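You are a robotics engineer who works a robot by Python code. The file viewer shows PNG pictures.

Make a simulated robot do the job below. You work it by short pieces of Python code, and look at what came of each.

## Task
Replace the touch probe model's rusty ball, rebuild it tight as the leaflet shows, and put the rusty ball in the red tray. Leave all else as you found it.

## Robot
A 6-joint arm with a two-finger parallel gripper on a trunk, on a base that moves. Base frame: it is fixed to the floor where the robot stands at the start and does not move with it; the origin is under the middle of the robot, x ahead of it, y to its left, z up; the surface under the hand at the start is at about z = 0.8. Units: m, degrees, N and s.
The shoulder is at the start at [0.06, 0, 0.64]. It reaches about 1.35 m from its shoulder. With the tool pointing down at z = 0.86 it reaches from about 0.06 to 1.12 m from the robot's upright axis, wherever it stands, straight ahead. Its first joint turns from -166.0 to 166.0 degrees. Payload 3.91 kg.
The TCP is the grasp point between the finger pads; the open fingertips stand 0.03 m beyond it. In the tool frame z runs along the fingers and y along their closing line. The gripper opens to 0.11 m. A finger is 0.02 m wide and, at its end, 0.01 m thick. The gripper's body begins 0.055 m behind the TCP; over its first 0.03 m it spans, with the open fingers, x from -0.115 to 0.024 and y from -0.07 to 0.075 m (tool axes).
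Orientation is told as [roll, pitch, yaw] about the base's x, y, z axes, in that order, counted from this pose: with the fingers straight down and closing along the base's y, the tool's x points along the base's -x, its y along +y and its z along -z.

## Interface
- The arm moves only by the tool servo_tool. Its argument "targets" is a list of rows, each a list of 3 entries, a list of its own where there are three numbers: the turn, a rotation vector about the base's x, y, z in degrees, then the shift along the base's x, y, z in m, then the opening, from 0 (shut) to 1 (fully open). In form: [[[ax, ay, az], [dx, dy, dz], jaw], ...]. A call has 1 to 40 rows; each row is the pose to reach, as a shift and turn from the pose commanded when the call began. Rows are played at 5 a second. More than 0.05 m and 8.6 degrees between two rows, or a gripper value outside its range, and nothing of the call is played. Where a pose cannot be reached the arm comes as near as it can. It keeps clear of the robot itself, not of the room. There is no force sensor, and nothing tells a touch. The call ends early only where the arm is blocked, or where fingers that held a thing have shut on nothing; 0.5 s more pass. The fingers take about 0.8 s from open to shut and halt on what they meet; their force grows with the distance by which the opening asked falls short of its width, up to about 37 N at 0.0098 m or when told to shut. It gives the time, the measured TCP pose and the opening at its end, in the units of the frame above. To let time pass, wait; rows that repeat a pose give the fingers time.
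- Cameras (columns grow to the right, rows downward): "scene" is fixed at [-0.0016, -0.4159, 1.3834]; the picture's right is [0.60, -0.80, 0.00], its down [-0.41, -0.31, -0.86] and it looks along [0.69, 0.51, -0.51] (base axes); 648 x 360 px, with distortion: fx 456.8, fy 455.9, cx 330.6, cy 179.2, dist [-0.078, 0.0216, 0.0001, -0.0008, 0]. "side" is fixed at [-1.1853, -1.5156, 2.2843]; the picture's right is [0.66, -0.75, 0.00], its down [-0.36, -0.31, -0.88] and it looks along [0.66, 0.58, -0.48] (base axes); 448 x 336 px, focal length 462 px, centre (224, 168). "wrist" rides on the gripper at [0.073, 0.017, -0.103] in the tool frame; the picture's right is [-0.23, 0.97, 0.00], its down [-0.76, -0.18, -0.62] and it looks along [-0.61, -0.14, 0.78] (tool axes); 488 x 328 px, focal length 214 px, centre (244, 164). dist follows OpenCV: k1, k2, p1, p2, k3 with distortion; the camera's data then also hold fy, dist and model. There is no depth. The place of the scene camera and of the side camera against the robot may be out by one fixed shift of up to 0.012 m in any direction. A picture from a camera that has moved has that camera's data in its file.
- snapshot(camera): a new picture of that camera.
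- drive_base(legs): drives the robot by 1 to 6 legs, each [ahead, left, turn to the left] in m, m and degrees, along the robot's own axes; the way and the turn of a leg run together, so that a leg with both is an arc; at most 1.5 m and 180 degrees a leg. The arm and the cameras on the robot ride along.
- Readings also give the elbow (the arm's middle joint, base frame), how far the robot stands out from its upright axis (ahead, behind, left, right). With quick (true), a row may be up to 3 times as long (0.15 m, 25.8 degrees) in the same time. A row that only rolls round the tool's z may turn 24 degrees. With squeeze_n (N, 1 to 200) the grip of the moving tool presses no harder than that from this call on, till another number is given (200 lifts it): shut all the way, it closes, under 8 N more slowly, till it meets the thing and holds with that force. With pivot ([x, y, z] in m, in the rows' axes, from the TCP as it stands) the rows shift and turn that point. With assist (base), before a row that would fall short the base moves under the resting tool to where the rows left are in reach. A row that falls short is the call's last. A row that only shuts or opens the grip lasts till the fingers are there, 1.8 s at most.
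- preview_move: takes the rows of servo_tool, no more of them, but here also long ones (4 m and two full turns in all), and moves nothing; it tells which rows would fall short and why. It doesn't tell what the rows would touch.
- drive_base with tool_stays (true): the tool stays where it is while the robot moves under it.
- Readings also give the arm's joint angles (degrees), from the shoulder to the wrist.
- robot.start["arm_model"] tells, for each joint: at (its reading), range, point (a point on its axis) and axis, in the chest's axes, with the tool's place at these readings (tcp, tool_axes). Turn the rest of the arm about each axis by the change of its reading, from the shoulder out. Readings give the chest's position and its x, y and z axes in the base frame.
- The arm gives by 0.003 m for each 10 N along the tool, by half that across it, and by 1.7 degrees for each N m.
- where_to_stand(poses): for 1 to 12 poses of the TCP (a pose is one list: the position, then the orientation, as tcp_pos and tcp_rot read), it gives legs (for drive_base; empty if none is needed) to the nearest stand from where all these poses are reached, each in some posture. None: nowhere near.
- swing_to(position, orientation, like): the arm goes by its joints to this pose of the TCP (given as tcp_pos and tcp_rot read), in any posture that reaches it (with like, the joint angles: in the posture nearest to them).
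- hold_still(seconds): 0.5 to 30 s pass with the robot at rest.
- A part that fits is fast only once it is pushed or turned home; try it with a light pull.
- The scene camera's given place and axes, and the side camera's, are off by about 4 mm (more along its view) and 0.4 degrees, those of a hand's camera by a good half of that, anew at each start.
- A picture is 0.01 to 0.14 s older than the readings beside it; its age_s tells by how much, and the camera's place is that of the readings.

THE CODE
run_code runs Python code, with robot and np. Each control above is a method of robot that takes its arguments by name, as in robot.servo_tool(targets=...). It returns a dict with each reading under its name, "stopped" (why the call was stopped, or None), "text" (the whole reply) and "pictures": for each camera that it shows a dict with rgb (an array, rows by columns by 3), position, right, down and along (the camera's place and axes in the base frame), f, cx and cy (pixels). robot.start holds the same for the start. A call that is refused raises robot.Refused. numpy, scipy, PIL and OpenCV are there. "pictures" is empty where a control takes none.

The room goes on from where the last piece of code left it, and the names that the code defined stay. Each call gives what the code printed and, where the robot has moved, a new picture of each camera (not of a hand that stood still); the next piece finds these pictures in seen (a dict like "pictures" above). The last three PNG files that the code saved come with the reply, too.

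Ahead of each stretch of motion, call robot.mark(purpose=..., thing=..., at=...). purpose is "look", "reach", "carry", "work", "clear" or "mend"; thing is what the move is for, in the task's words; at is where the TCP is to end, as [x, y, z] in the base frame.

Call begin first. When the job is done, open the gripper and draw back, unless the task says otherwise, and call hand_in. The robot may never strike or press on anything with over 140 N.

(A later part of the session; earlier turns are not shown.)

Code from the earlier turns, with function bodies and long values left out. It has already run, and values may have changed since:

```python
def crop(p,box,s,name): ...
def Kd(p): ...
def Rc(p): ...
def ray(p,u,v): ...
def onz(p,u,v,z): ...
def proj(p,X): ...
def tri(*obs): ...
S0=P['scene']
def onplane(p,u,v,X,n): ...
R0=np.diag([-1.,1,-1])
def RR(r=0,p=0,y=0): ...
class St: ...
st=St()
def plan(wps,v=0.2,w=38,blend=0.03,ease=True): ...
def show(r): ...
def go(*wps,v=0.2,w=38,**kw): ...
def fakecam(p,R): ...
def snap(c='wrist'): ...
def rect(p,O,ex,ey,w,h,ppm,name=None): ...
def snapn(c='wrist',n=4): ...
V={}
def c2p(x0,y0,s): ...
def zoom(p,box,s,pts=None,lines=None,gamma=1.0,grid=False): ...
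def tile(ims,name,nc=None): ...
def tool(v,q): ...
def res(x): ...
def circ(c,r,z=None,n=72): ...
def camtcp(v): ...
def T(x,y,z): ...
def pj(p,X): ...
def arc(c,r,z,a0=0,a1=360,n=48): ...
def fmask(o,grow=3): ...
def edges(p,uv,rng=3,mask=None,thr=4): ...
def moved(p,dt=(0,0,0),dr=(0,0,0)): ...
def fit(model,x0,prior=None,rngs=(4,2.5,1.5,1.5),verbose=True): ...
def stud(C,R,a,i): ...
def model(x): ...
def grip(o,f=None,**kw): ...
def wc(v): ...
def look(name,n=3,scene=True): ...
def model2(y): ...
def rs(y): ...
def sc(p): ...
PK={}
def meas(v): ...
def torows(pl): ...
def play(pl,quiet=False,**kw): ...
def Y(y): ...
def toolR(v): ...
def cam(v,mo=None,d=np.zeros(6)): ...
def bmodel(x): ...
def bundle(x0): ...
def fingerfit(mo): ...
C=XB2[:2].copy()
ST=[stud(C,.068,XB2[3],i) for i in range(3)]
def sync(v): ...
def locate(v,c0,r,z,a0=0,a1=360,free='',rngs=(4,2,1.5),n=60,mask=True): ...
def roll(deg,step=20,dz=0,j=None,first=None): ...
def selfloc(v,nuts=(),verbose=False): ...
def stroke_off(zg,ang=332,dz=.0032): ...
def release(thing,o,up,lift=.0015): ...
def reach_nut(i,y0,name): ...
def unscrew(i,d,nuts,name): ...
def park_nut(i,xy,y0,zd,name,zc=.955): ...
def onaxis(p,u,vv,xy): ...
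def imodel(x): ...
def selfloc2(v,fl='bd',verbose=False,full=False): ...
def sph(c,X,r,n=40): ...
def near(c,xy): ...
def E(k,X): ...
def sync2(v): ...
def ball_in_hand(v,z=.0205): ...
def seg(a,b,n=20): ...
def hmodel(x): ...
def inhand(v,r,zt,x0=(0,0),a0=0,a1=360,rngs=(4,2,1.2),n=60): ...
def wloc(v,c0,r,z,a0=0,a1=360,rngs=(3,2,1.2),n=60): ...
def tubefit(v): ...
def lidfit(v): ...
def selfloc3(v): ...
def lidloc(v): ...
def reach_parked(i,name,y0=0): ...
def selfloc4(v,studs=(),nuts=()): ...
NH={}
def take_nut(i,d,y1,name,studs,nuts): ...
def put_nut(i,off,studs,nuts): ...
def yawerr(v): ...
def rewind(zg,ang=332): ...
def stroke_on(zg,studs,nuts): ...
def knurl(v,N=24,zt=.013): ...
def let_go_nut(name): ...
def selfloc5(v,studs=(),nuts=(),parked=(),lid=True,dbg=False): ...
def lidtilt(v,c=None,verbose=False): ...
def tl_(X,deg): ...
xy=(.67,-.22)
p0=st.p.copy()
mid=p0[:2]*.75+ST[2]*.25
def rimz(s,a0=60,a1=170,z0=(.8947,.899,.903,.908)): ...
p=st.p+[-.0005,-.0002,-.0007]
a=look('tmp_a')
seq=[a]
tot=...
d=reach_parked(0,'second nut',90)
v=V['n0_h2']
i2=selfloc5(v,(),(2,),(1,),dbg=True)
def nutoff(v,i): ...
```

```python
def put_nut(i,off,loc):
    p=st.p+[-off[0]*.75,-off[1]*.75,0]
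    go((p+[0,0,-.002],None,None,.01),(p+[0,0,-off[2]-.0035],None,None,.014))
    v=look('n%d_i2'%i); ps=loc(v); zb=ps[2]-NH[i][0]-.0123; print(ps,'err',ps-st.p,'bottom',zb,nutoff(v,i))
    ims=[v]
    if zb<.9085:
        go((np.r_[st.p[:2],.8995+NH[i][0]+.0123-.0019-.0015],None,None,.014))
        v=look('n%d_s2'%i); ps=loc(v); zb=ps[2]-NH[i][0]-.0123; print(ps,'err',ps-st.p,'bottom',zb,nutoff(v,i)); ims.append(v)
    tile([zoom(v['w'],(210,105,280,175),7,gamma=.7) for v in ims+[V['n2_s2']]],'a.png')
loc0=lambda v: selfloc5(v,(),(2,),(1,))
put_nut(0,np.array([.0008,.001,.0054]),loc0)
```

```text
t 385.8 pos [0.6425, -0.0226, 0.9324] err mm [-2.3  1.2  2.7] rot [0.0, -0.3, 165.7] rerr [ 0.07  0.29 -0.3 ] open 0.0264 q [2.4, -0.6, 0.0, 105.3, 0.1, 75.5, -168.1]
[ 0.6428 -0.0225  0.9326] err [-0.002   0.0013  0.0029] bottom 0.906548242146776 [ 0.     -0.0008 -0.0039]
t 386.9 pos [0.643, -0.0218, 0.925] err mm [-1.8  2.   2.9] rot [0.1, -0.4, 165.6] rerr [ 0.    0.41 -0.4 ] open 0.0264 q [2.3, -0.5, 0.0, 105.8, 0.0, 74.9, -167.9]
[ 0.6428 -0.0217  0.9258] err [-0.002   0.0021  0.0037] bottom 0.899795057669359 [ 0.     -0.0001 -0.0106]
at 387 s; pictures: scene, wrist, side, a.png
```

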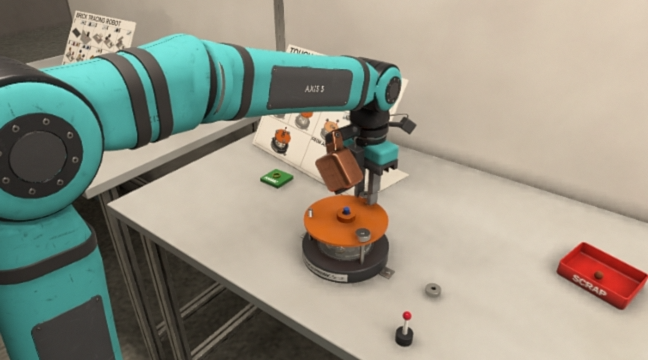

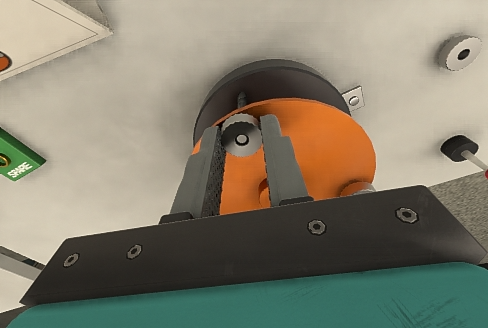

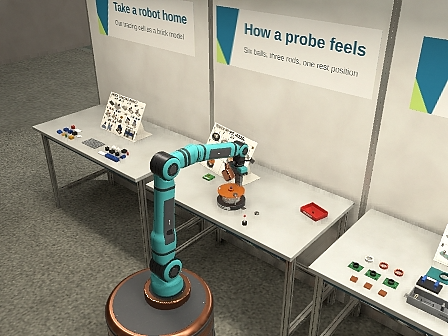

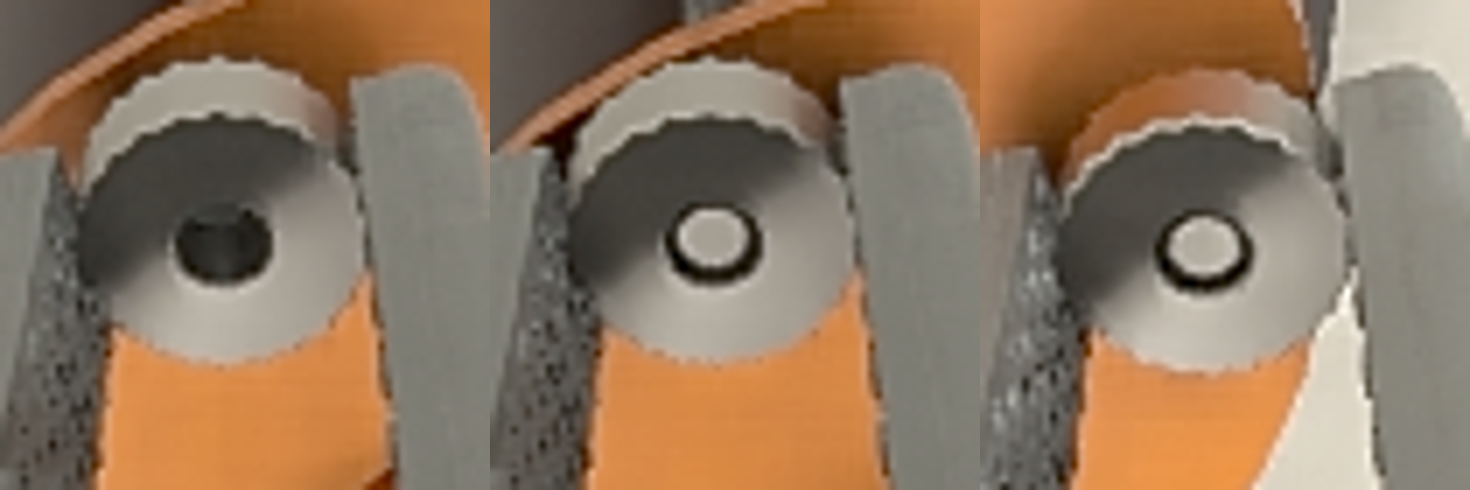

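```python
def run_down(i,loc,name,ang=337):
    robot.mark(purpose='work',thing=name,at=[*ST[i],.921])
    a=V['n%d_s2'%i]; out=[]
    for k,zg in enumerate((None,.9218,.9207)):
        if zg: a=rewind(zg,ang); loc(a)
        play(roll(-ang,20 if k==0 else 22,dz=-.0012),quiet=True); b=look('tmp_b',2); loc(b); out+=[a,b]
        print(k,a['ps'],b['ps'],'drop',((a['ps']-b['ps'])[2]*1000).round(2),'err',b['ps']-st.p,'yawerr',round(yawerr(b),2),knurl(a),knurl(b))
        if (b['ps']-st.p)[2]>.0048: print('not running down'); break
    tile([zoom(v['w'],(210,105,280,175),6.5,gamma=.7) for v in out[::2]+out[1::2]],'a.png',3)
    return out
o0=run_down(0,loc0,'second nut')
print(rimz(o0[-1]['s'],60,105),rimz(o0[-1]['s'],200,290,(.8947,)))
```

```text
0 [ 0.6428 -0.0217  0.9258] [ 0.6429 -0.0224  0.9243] drop 1.58 err [-0.0019  0.0015  0.0033] yawerr -0.12 (np.float64(0.13), np.float64(-3.3)) (np.float64(0.19), np.float64(-2.5))
1 [ 0.6428 -0.0218  0.9238] [ 0.643  -0.0222  0.9225] drop 1.29 err [-0.0018  0.0016  0.0019] yawerr -0.03 (np.float64(0.24), np.float64(4.2)) (np.float64(0.23), np.float64(2.4))
2 [ 0.6426 -0.0218  0.923 ] [ 0.6429 -0.0223  0.9217] drop 1.35 err [-0.0019  0.0015  0.0022] yawerr -0.3 (np.float64(0.24), np.float64(-4.9)) (np.float64(0.2), np.float64(-5.4))
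(50, 0.8943) (39, 0.8902)
at 408 s; pictures: scene, wrist, side, a.png
```

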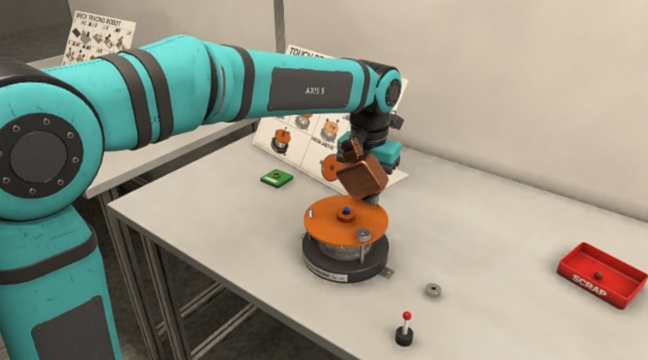

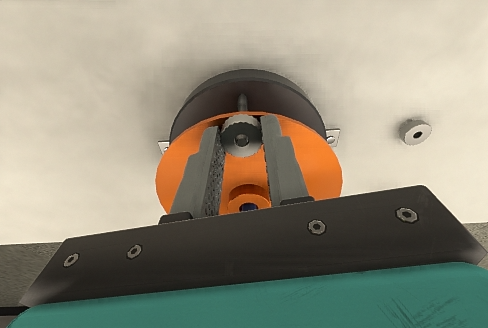

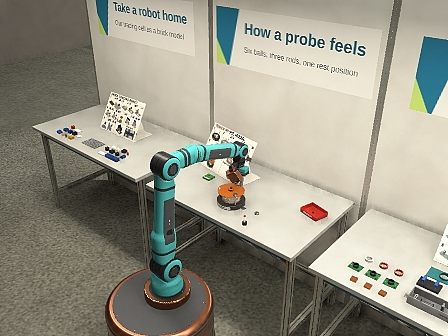

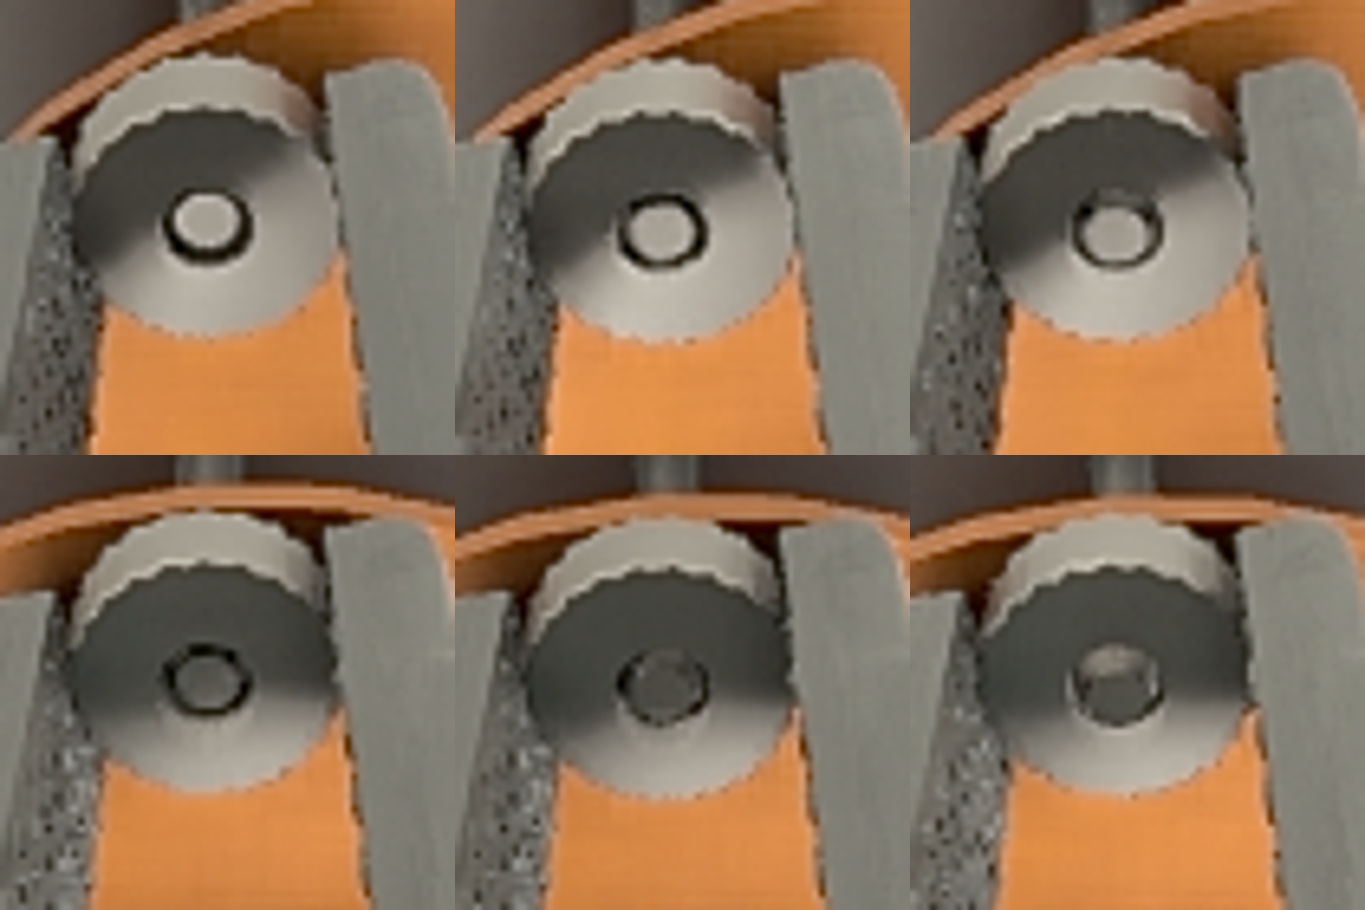

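```python
let_go_nut('second nut')
PK['n1']=np.array([.5802,-.211,.8325])
d=reach_parked(1,'third nut',-171)
assert np.abs(d).max()<.004
off=take_nut(1,d,172,'third nut',(),(0,2))
v=V['n1_h2']; i2=selfloc5(v,(),(0,2),(),dbg=True); i2.save('b.png')
print(v['ps'],v['ps']-st.p,nutoff(v,1))
```

```text
t 414.8 pos [0.5808, -0.2114, 0.832] err mm [-1.3 -0.1  1.3] rot [0.0, 0.2, -0.1] rerr [ 0.   0.2 -0.1] open 0.0407 q [22.1, -0.1, 0.0, 115.6, -0.1, 64.6, -21.9]
[ 0.5806 -0.2117  0.832 ] [ 0.0007 -0.0005]
t 415.7 pos [0.5804, -0.2115, 0.8322] err mm [-1.1  0.1  1.5] rot [0.1, 0.3, -0.1] rerr [ 0.1  0.3 -0.1] open 0.0262 q [22.1, -0.1, 0.0, 115.5, 0.0, 64.7, -22.0]
[ 0.5801 -0.2118  0.8322] 0.013142619675000078 [-0.0005 -0.0002] [-0.0006  0.0003]
t 421.1 pos [0.5426, 0.0366, 0.94] err mm [-0.4  1.6  1.4] rot [0.0, -0.1, 171.7] rerr [ 0.01  0.1  -0.3 ] open 0.0262 q [-4.2, -10.4, 0.0, 114.1, 0.1, 76.4, -167.5]
[0.5419 0.0365 0.94  ] [0.541  0.0364 0.9402] err [-0.0019  0.0014  0.0016] [-0.0009  0.0001] [-0.0005  0.0002] nut bottom rel. stud top [-0.0008  0.0002  0.0044]
n [0, 43, 0, 0, 0, 0, 79, 48] med [None, 0.27, None, None, None, None, 0.17, 0.18]
[-0.0008 -0.0001  0.0003 -0.0004  0.0003 -0.0001  0.5751 -0.0223] [0.0001 0.0001 0.0001 0.0005 0.0006 0.0006 0.0001 0.0001]
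[0.5411 0.0364 0.9402] [-0.0019  0.0014  0.0016] [-0.0008  0.0003  0.0044]
at 421 s; pictures: scene, wrist, side, b.png
```

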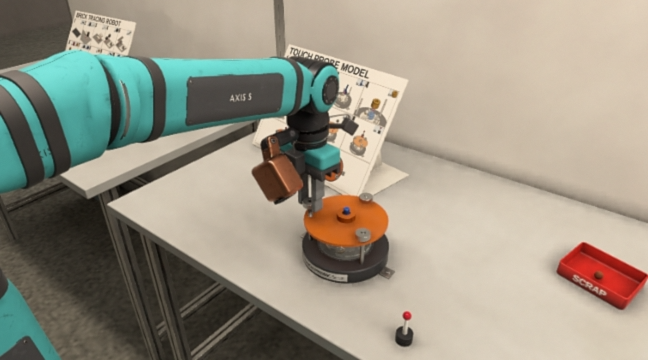

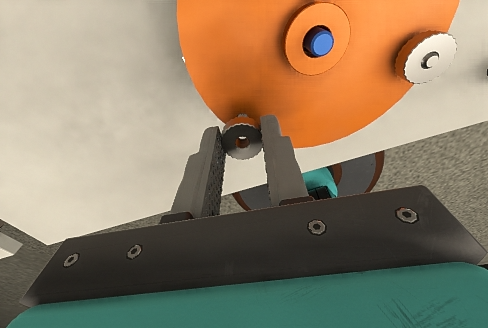

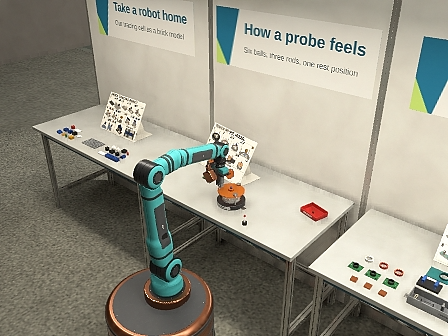

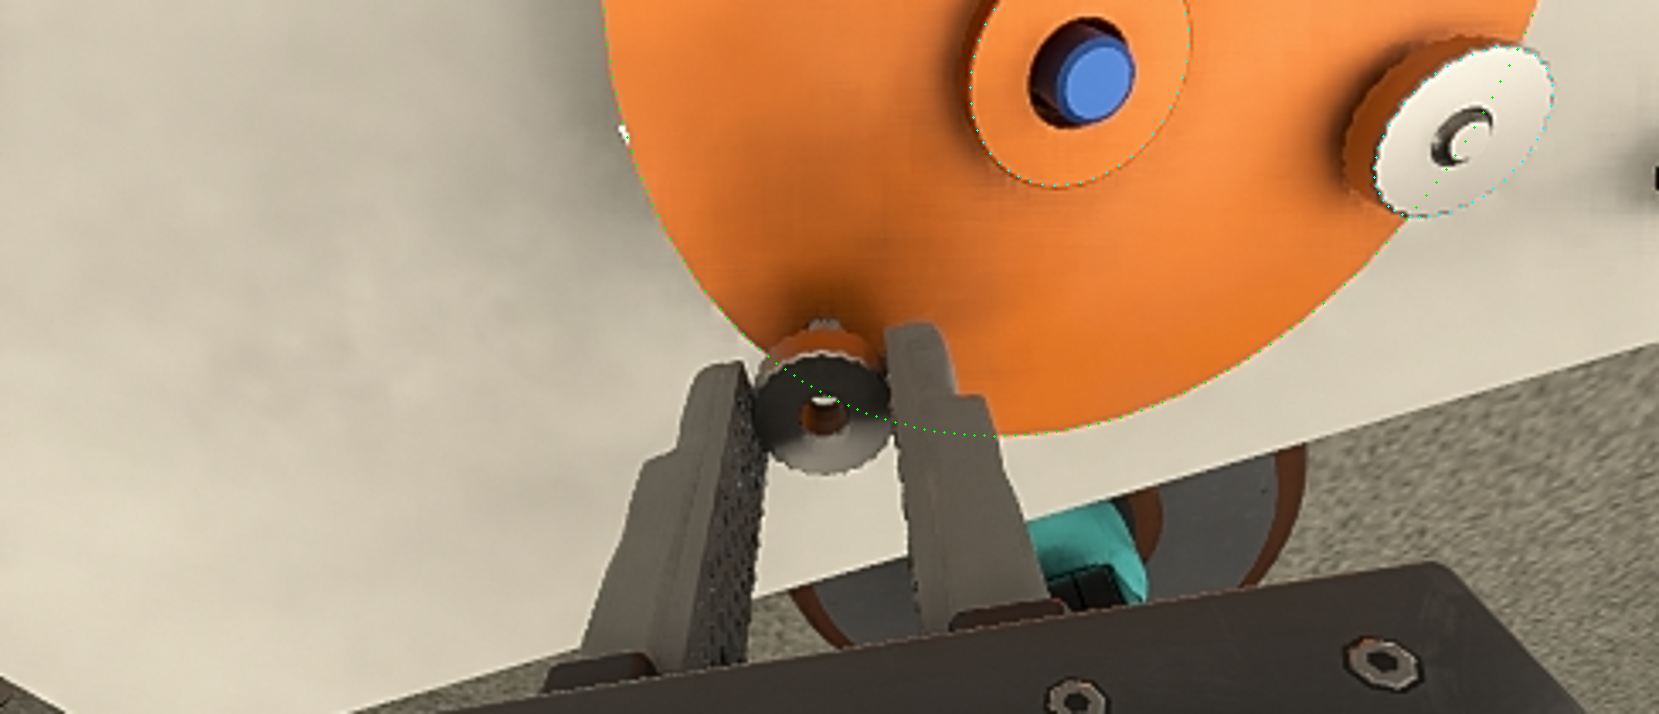

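```python
loc1=lambda v: selfloc5(v,(),(0,2),())
put_nut(1,np.array([-.0007,.0002,.0044]),loc1)
v=V['n1_s2']; zb=v['ps'][2]-NH[1][0]-.0123
assert .8985<zb<.9005
o1=run_down(1,loc1,'third nut')
```

```text
t 422.5 pos [0.5424, 0.035, 0.9305] err mm [-1.1  0.1 -0.2] rot [0.0, -0.1, 171.7] rerr [ 0.01  0.1  -0.3 ] open 0.0262 q [-4.2, -10.3, 0.0, 114.8, 0.0, 75.5, -167.5]
[0.5416 0.0363 0.9318] err [-0.0019  0.0014  0.0011] bottom 0.9063501041720037 [-0.0002  0.0001 -0.004 ]
t 423.8 pos [0.5407, 0.0351, 0.9242] err mm [-2.8  0.2  2.7] rot [-0.1, 0.0, 171.7] rerr [ 0.1  -0.01 -0.3 ] open 0.0262 q [-4.1, -10.2, 0.0, 115.5, 0.2, 74.6, -167.6]
[0.5416 0.0364 0.9243] err [-0.0019  0.0015  0.0028] bottom 0.8988575262002988 [-0.0002  0.0002 -0.0115]
0 [0.5416 0.0364 0.9243] [0.5417 0.0365 0.9231] drop 1.15 err [-0.0018  0.0016  0.0028] yawerr -0.35 (np.float64(0.15), np.float64(-3.9)) (np.float64(0.04), np.float64(-1.5))
1 [0.5421 0.0362 0.9231] [0.5418 0.0367 0.922 ] drop 1.02 err [-0.0016  0.0018  0.0014] yawerr -0.21 (np.float64(0.17), np.float64(3.7)) (np.float64(0.17), np.float64(3.9))
2 [0.542  0.0362 0.923 ] [0.5419 0.0367 0.922 ] drop 0.98 err [-0.0016  0.0018  0.0025] yawerr 0.21 (np.float64(0.12), np.float64(-5.1)) (np.float64(0.04), np.float64(6.0))
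at 446 s; pictures: scene, wrist, side, a.png
```

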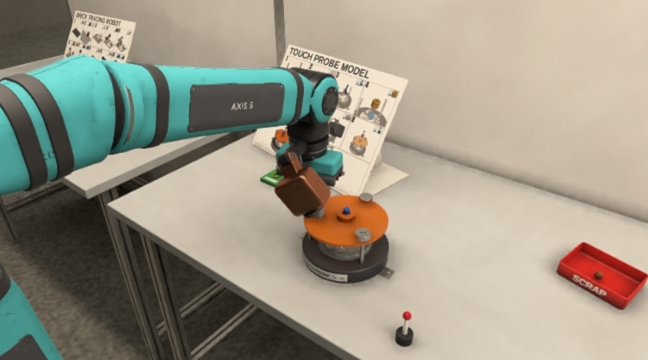

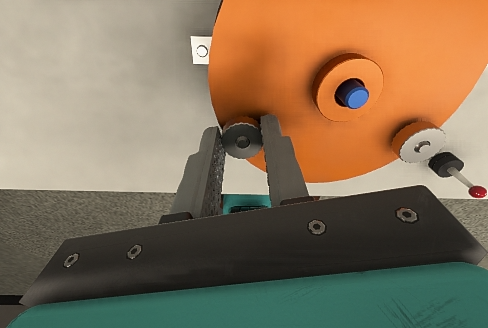

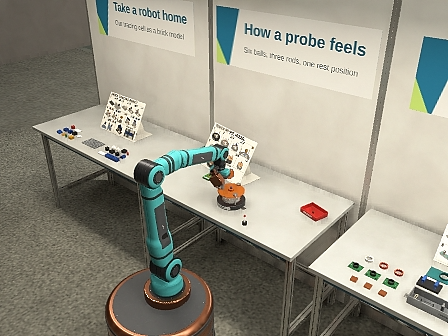

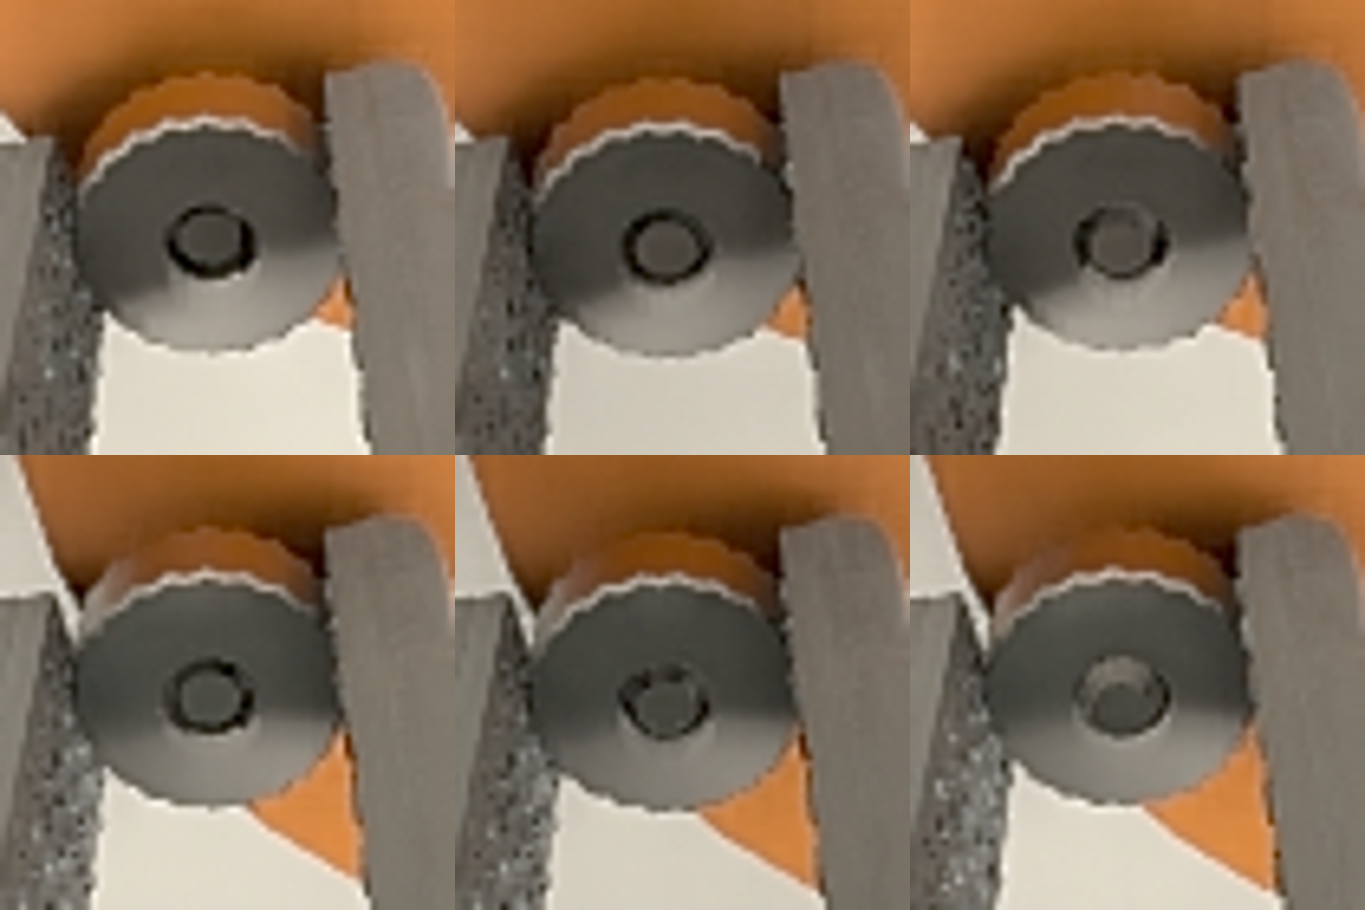

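```python
def tighten(a,steps,thr=.7):
    seq=[a]; tot=0; print(0,meas(a),'yawerr',round(yawerr(a),2),[float(t) for t in knurl(a)])
    for stp in steps:
        play(roll(-stp,12,dz=-.00125*stp/360),quiet=True); tot+=stp
        b=look('tmp_b',3); seq.append(b)
        print(tot,meas(b),'yawerr',round(yawerr(b),2),[float(t) for t in knurl(b)],b['o'],'rim',rimz(b['s'],60,105,(.8947,)),rimz(b['s'],200,290,(.8905,)),rimz(b['s'],320,350,(.8947,)))
        if yawerr(b)>thr: break
    tile([zoom(v['w'],(210,105,280,175),6,gamma=.7) for v in seq],'a.png',4)
    return seq
print('ref',rimz(V['a1']['s'],60,105,(.8947,)),rimz(V['a1']['s'],200,290,(.8905,)),rimz(V['a1']['s'],320,350,(.8947,)))
robot.mark(purpose='work',thing='third nut',at=[*ST[1],.9205])
a=rewind(.9192,285)
s1=tighten(a,(82.5,22.5,22.5,22.5))
```

```text
ref (44, 0.8943) (43, 0.8903) (50, 0.8933)
0 [0.5412 0.0366 0.922 ] yawerr 0.26 [0.29, -4.9]
82.5 [0.541  0.0364 0.9213] yawerr 0.06 [0.22, -4.4] 0.0265 rim (28, 0.8943) (41, 0.8901) (50, 0.8926)
105.0 [0.5416 0.0355 0.9214] yawerr 0.46 [0.08, -3.1] 0.0264 rim (23, 0.8944) (41, 0.8901) (50, 0.8926)
127.5 [0.5416 0.0361 0.9213] yawerr 0.68 [0.12, -3.4] 0.0264 rim (20, 0.8946) (40, 0.8901) (50, 0.8926)
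150.0 [0.5418 0.0361 0.9215] yawerr 0.72 [0.1, -5.1] 0.0264 rim (21, 0.8945) (41, 0.8901) (50, 0.8926)
at 456 s; pictures: scene, wrist, side, a.png
```

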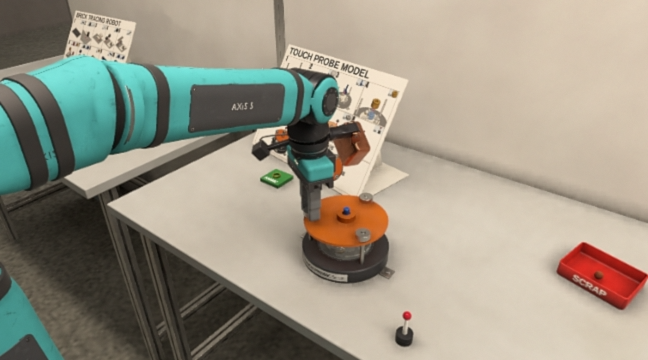

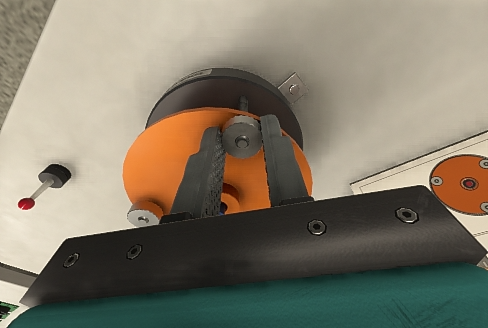

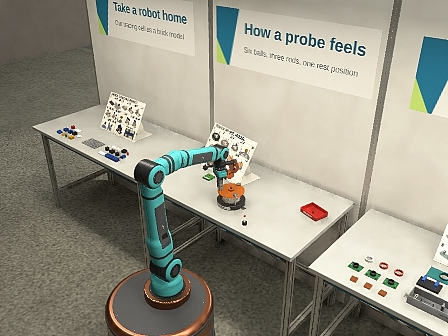

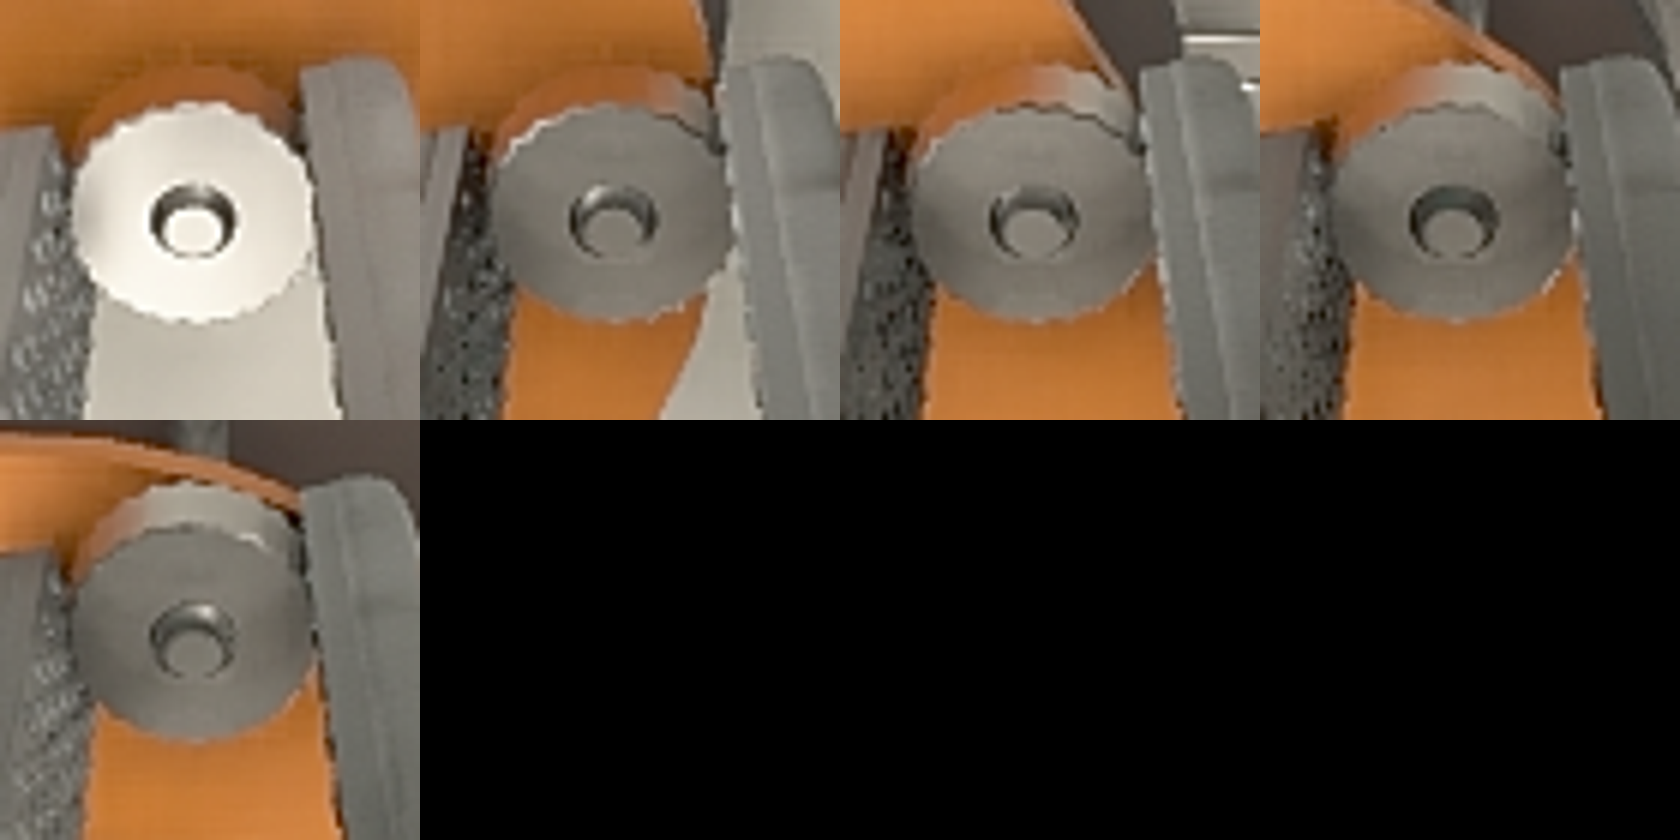

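```python
s1b=tighten(s1[-1],(7.5,),thr=2)
tile([zoom(v['w'],(215,110,270,165),9,gamma=.7) for v in s1[-2:]+s1b[1:]],'a.png')
```

```text
0 [0.5418 0.0361 0.9215] yawerr 0.72 [0.1, -5.1]
7.5 [0.541  0.0366 0.9214] yawerr 0.81 [0.14, -5.2] 0.0265 rim (19, 0.8942) (42, 0.89) (50, 0.8926)
at 457 s; pictures: scene, wrist, side, a.png
```

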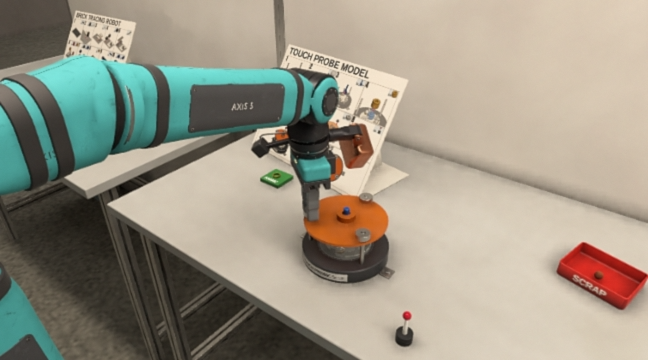

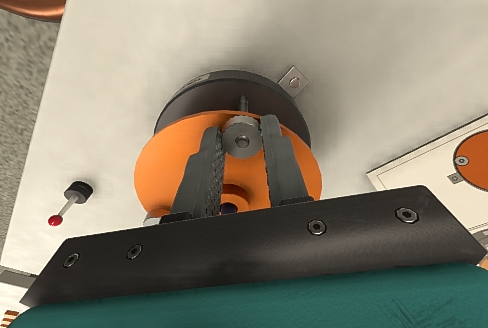

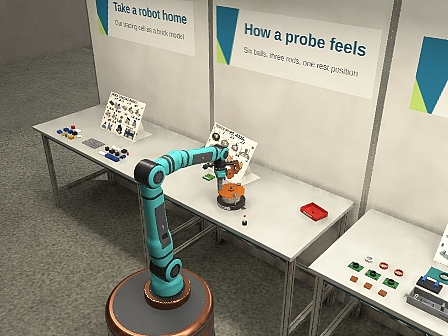

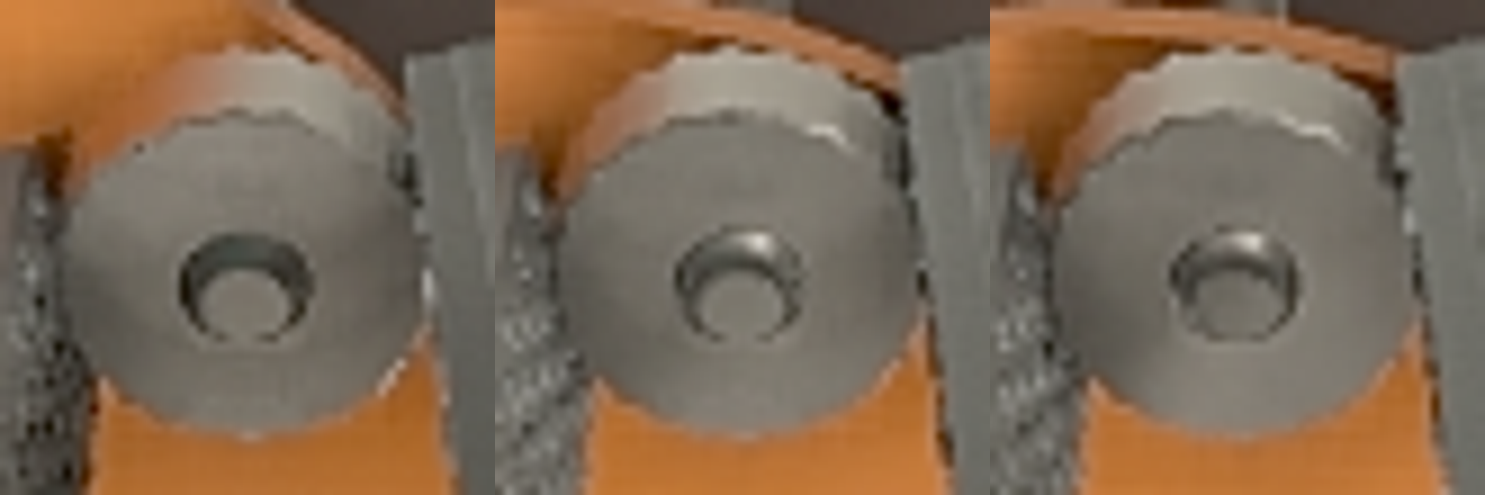

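```python
def hop(i,y0,y1,name):
    p0=st.p.copy(); st.e=np.array([-.0017,.0013,.0021])
    robot.mark(purpose='reach',thing=name,at=[*ST[i],.9212])
    go((np.r_[p0[:2],.952],Y(y0+(y1-y0)*.15),None,.08),(T(*ST[i],.954),Y(y0+(y1-y0)*.85),None,.14),(T(*ST[i],.938),Y(y1),None,.05),(T(*ST[i],.9214),None,None,.04),w=42)
    v=look('tmp_h'); d=inhand(v,.0134,meas(v)[2]-.9079); w=toolR(v).as_matrix()@R0@np.r_[d,0]; print(meas(v),w)
    assert np.abs(w).max()<.003
    p=st.p+w*.6
    play([(p,st.R,st.j),(p,st.R,0)],squeeze_n=200)
    robot.mark(purpose='work',thing=name,at=[*ST[i],.9208])
    return look('tmp_a')
let_go_nut('third nut')
a=hop(0,-37.5,50,'second nut')
s0=tighten(a,(67.5,22.5,22.5,22.5,22.5),thr=.68)
```

```text
t 460.8 pos [0.6423, -0.0214, 0.9224] err mm [-2.9  1.9  3.1] rot [-0.1, 0.1, 49.8] rerr [-0.14 -0.01 -0.2 ] open 0.0383 q [2.2, -0.5, 0.0, 106.2, -0.1, 74.1, -52.1]
[ 0.6429 -0.0219  0.9226] [ 0.0004 -0.0008  0.    ]
t 461.5 pos [0.644, -0.0236, 0.9223] err mm [-1.4  0.1  3. ] rot [0.0, 0.1, 49.8] rerr [-0.08  0.06 -0.2 ] open 0.0267 q [2.2, -0.4, 0.0, 106.2, -0.1, 74.1, -52.1]
0 [ 0.6439 -0.0232  0.9224] yawerr -0.08 [0.16, 6.9]
67.5 [ 0.644  -0.0236  0.9217] yawerr 0.24 [0.15, 6.0] 0.0266 rim (41, 0.8941) (41, 0.89) (45, 0.8923)
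90.0 [ 0.644  -0.0235  0.9218] yawerr 0.18 [0.14, 6.2] 0.0266 rim (41, 0.8941) (40, 0.8901) (50, 0.8925)
112.5 [ 0.6439 -0.0236  0.9218] yawerr 0.44 [0.19, 6.4] 0.0267 rim (41, 0.894) (38, 0.8901) (50, 0.8923)
135.0 [ 0.6435 -0.0235  0.9211] yawerr -0.09 [0.23, 4.2] 0.0264 rim (41, 0.894) (40, 0.8901) (50, 0.8924)
157.5 [ 0.643  -0.0234  0.9212] yawerr 0.62 [0.19, -4.4] 0.0263 rim (41, 0.894) (40, 0.8901) (50, 0.8923)
at 468 s; pictures: scene, wrist, side, a.png
```

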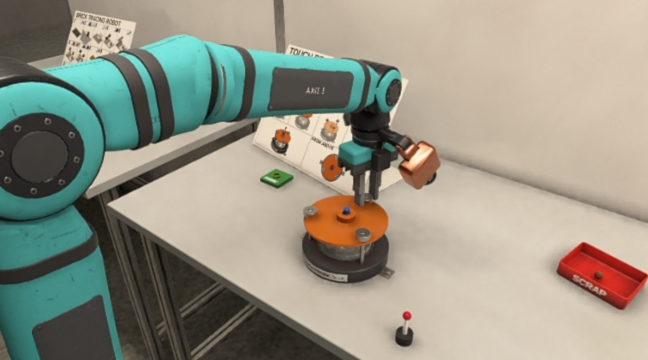

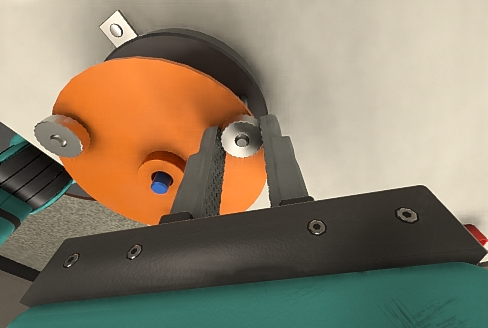

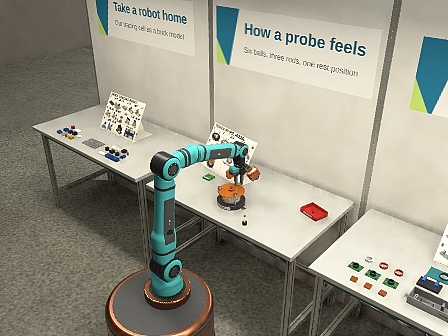

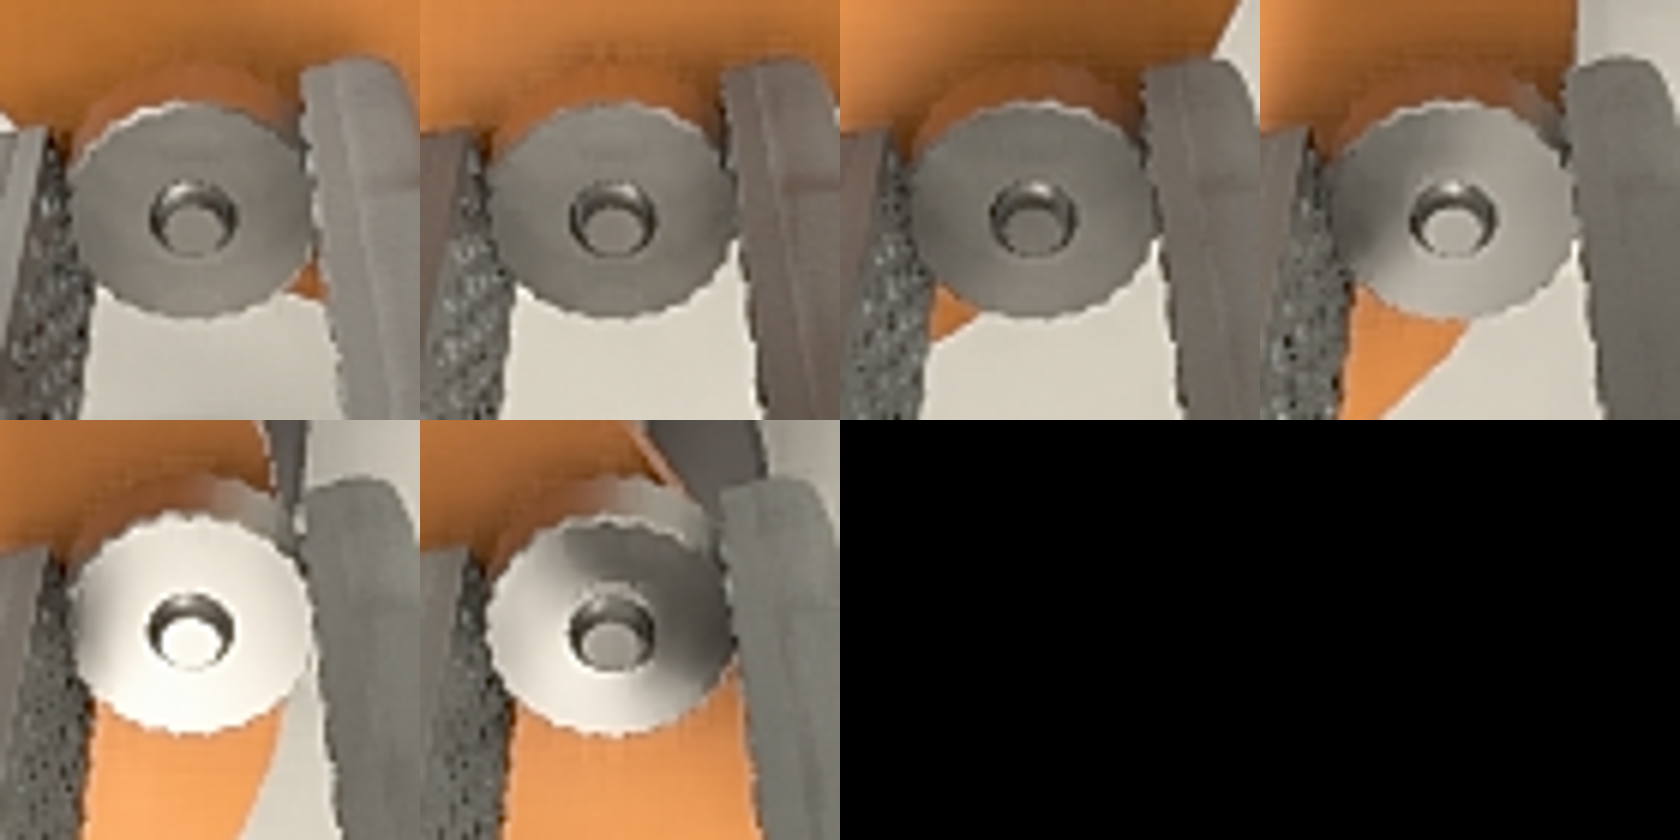

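```python
def tighten(a,steps,thr=.95):
    seq=[a]; tot=0; k0=knurl(a)[1]; c0=inhand(a,.0134,.013); print(0,meas(a),'yawerr',round(yawerr(a),2),[float(t) for t in knurl(a)],c0)
    for stp in steps:
        play(roll(-stp,12,dz=-.00125*stp/360),quiet=True); tot+=stp
        b=look('tmp_b',3); seq.append(b); c1=inhand(b,.0134,.013)
        print(tot,meas(b),'yawerr',round(yawerr(b),2),[float(t) for t in knurl(b)],c1,b['o'],'rim',rimz(b['s'],60,105,(.8947,)),rimz(b['s'],200,290,(.8905,)))
        if yawerr(b)>thr or abs((knurl(b)[1]-k0+7.5)%15-7.5)>3.5: break
    tile([zoom(v['w'],(210,105,280,175),6,gamma=.7) for v in seq],'a.png',4)
    return seq
let_go_nut('second nut')
a=hop(2,-107.5,-20,'first nut')
s2=tighten(a,(37.5,22.5,22.5,22.5))
```

```text
t 472.0 pos [0.541, -0.0831, 0.9211] err mm [-2.6 -0.2  1.8] rot [0.0, 0.3, -19.9] rerr [0.1  0.28 0.1 ] open 0.0383 q [9.8, -9.5, 0.0, 115.3, 0.0, 74.2, 10.2]
[ 0.5412 -0.0832  0.921 ] [0.0001 0.0009 0.    ]
t 472.7 pos [0.5423, -0.0824, 0.9212] err mm [-1.4 -0.   1.9] rot [0.0, 0.3, -19.9] rerr [0.1  0.28 0.1 ] open 0.0267 q [9.7, -9.5, 0.0, 115.3, 0.1, 74.3, 10.3]
0 [ 0.5419 -0.0822  0.9208] yawerr 0.11 [0.14, -3.4] [0.0001 0.0005]
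37.5 [ 0.5425 -0.0824  0.9209] yawerr 0.44 [0.22, 0.7] [-0.0001  0.    ] 0.0263 rim (41, 0.894) (36, 0.8901)
at 474 s; pictures: scene, wrist, side, a.png
```

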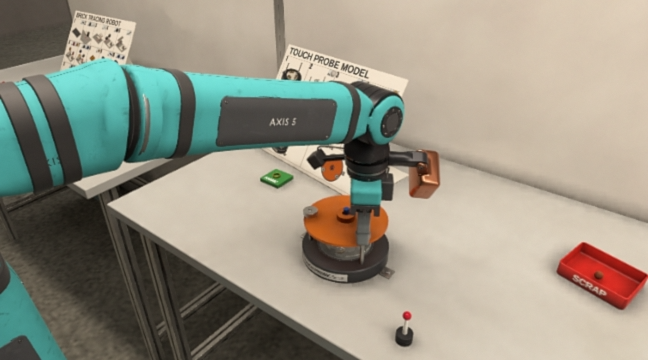

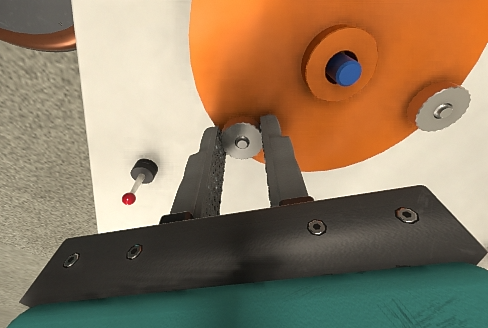

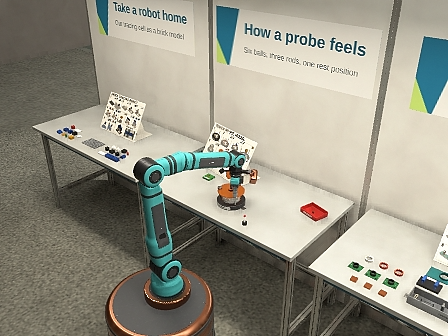

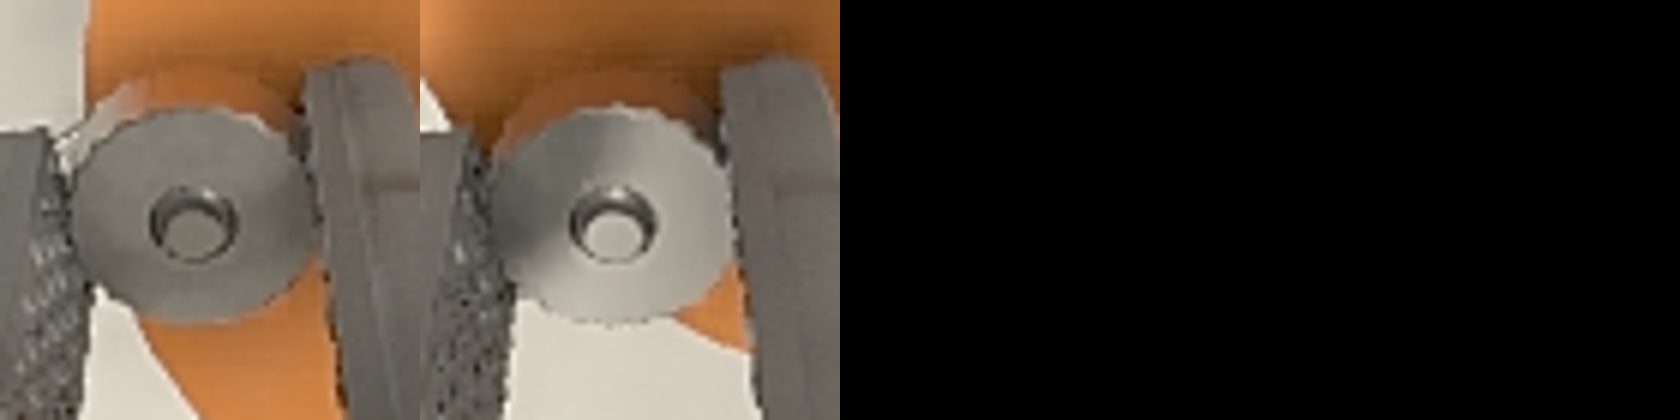

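```python
s2b=tighten(s2[-1],(7.5,))
tile([zoom(v['w'],(215,110,270,165),9,gamma=.7) for v in s2+s2b[1:]],'a.png')
```

```text
0 [ 0.5425 -0.0824  0.9209] yawerr 0.44 [0.22, 0.7] [-0.0001  0.    ]
7.5 [ 0.5428 -0.0821  0.9208] yawerr 0.48 [0.19, -0.5] [0.0003 0.    ] 0.0263 rim (41, 0.894) (39, 0.8901)
at 475 s; pictures: scene, wrist, side, a.png
```

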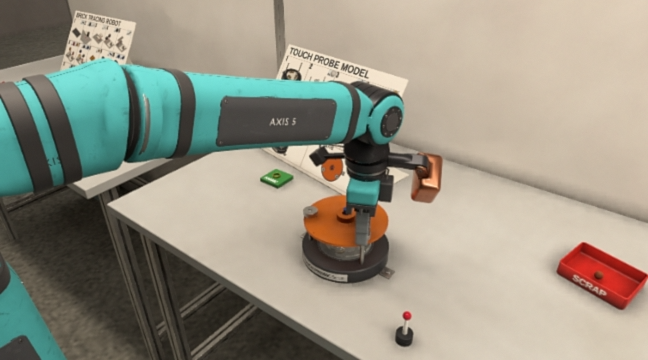

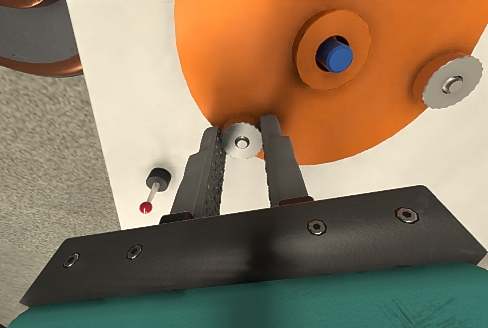

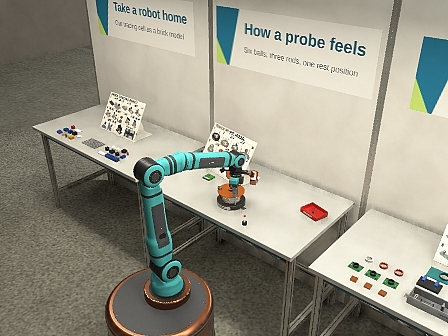

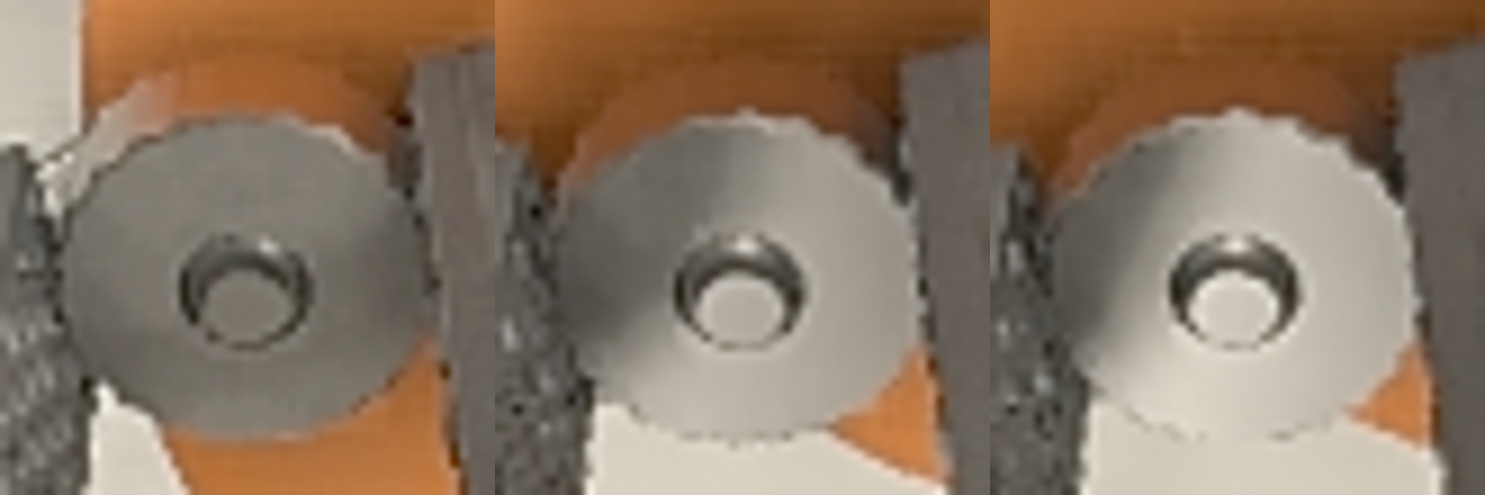

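```python
s2c=tighten(s2b[-1],(7.5,7.5,7.5,7.5,7.5,7.5),thr=.8)
```

```text
0 [ 0.5428 -0.0821  0.9208] yawerr 0.48 [0.19, -0.5] [0.0003 0.    ]
7.5 [ 0.5424 -0.0828  0.9207] yawerr 0.24 [0.16, -1.4] [0.0001 0.    ] 0.0263 rim (41, 0.894) (39, 0.89)
15.0 [ 0.5425 -0.0821  0.9209] yawerr 0.83 [0.24, -1.4] [-0.0001  0.0001] 0.0263 rim (41, 0.8941) (36, 0.8899)
at 477 s; pictures: scene, wrist, side, a.png
```

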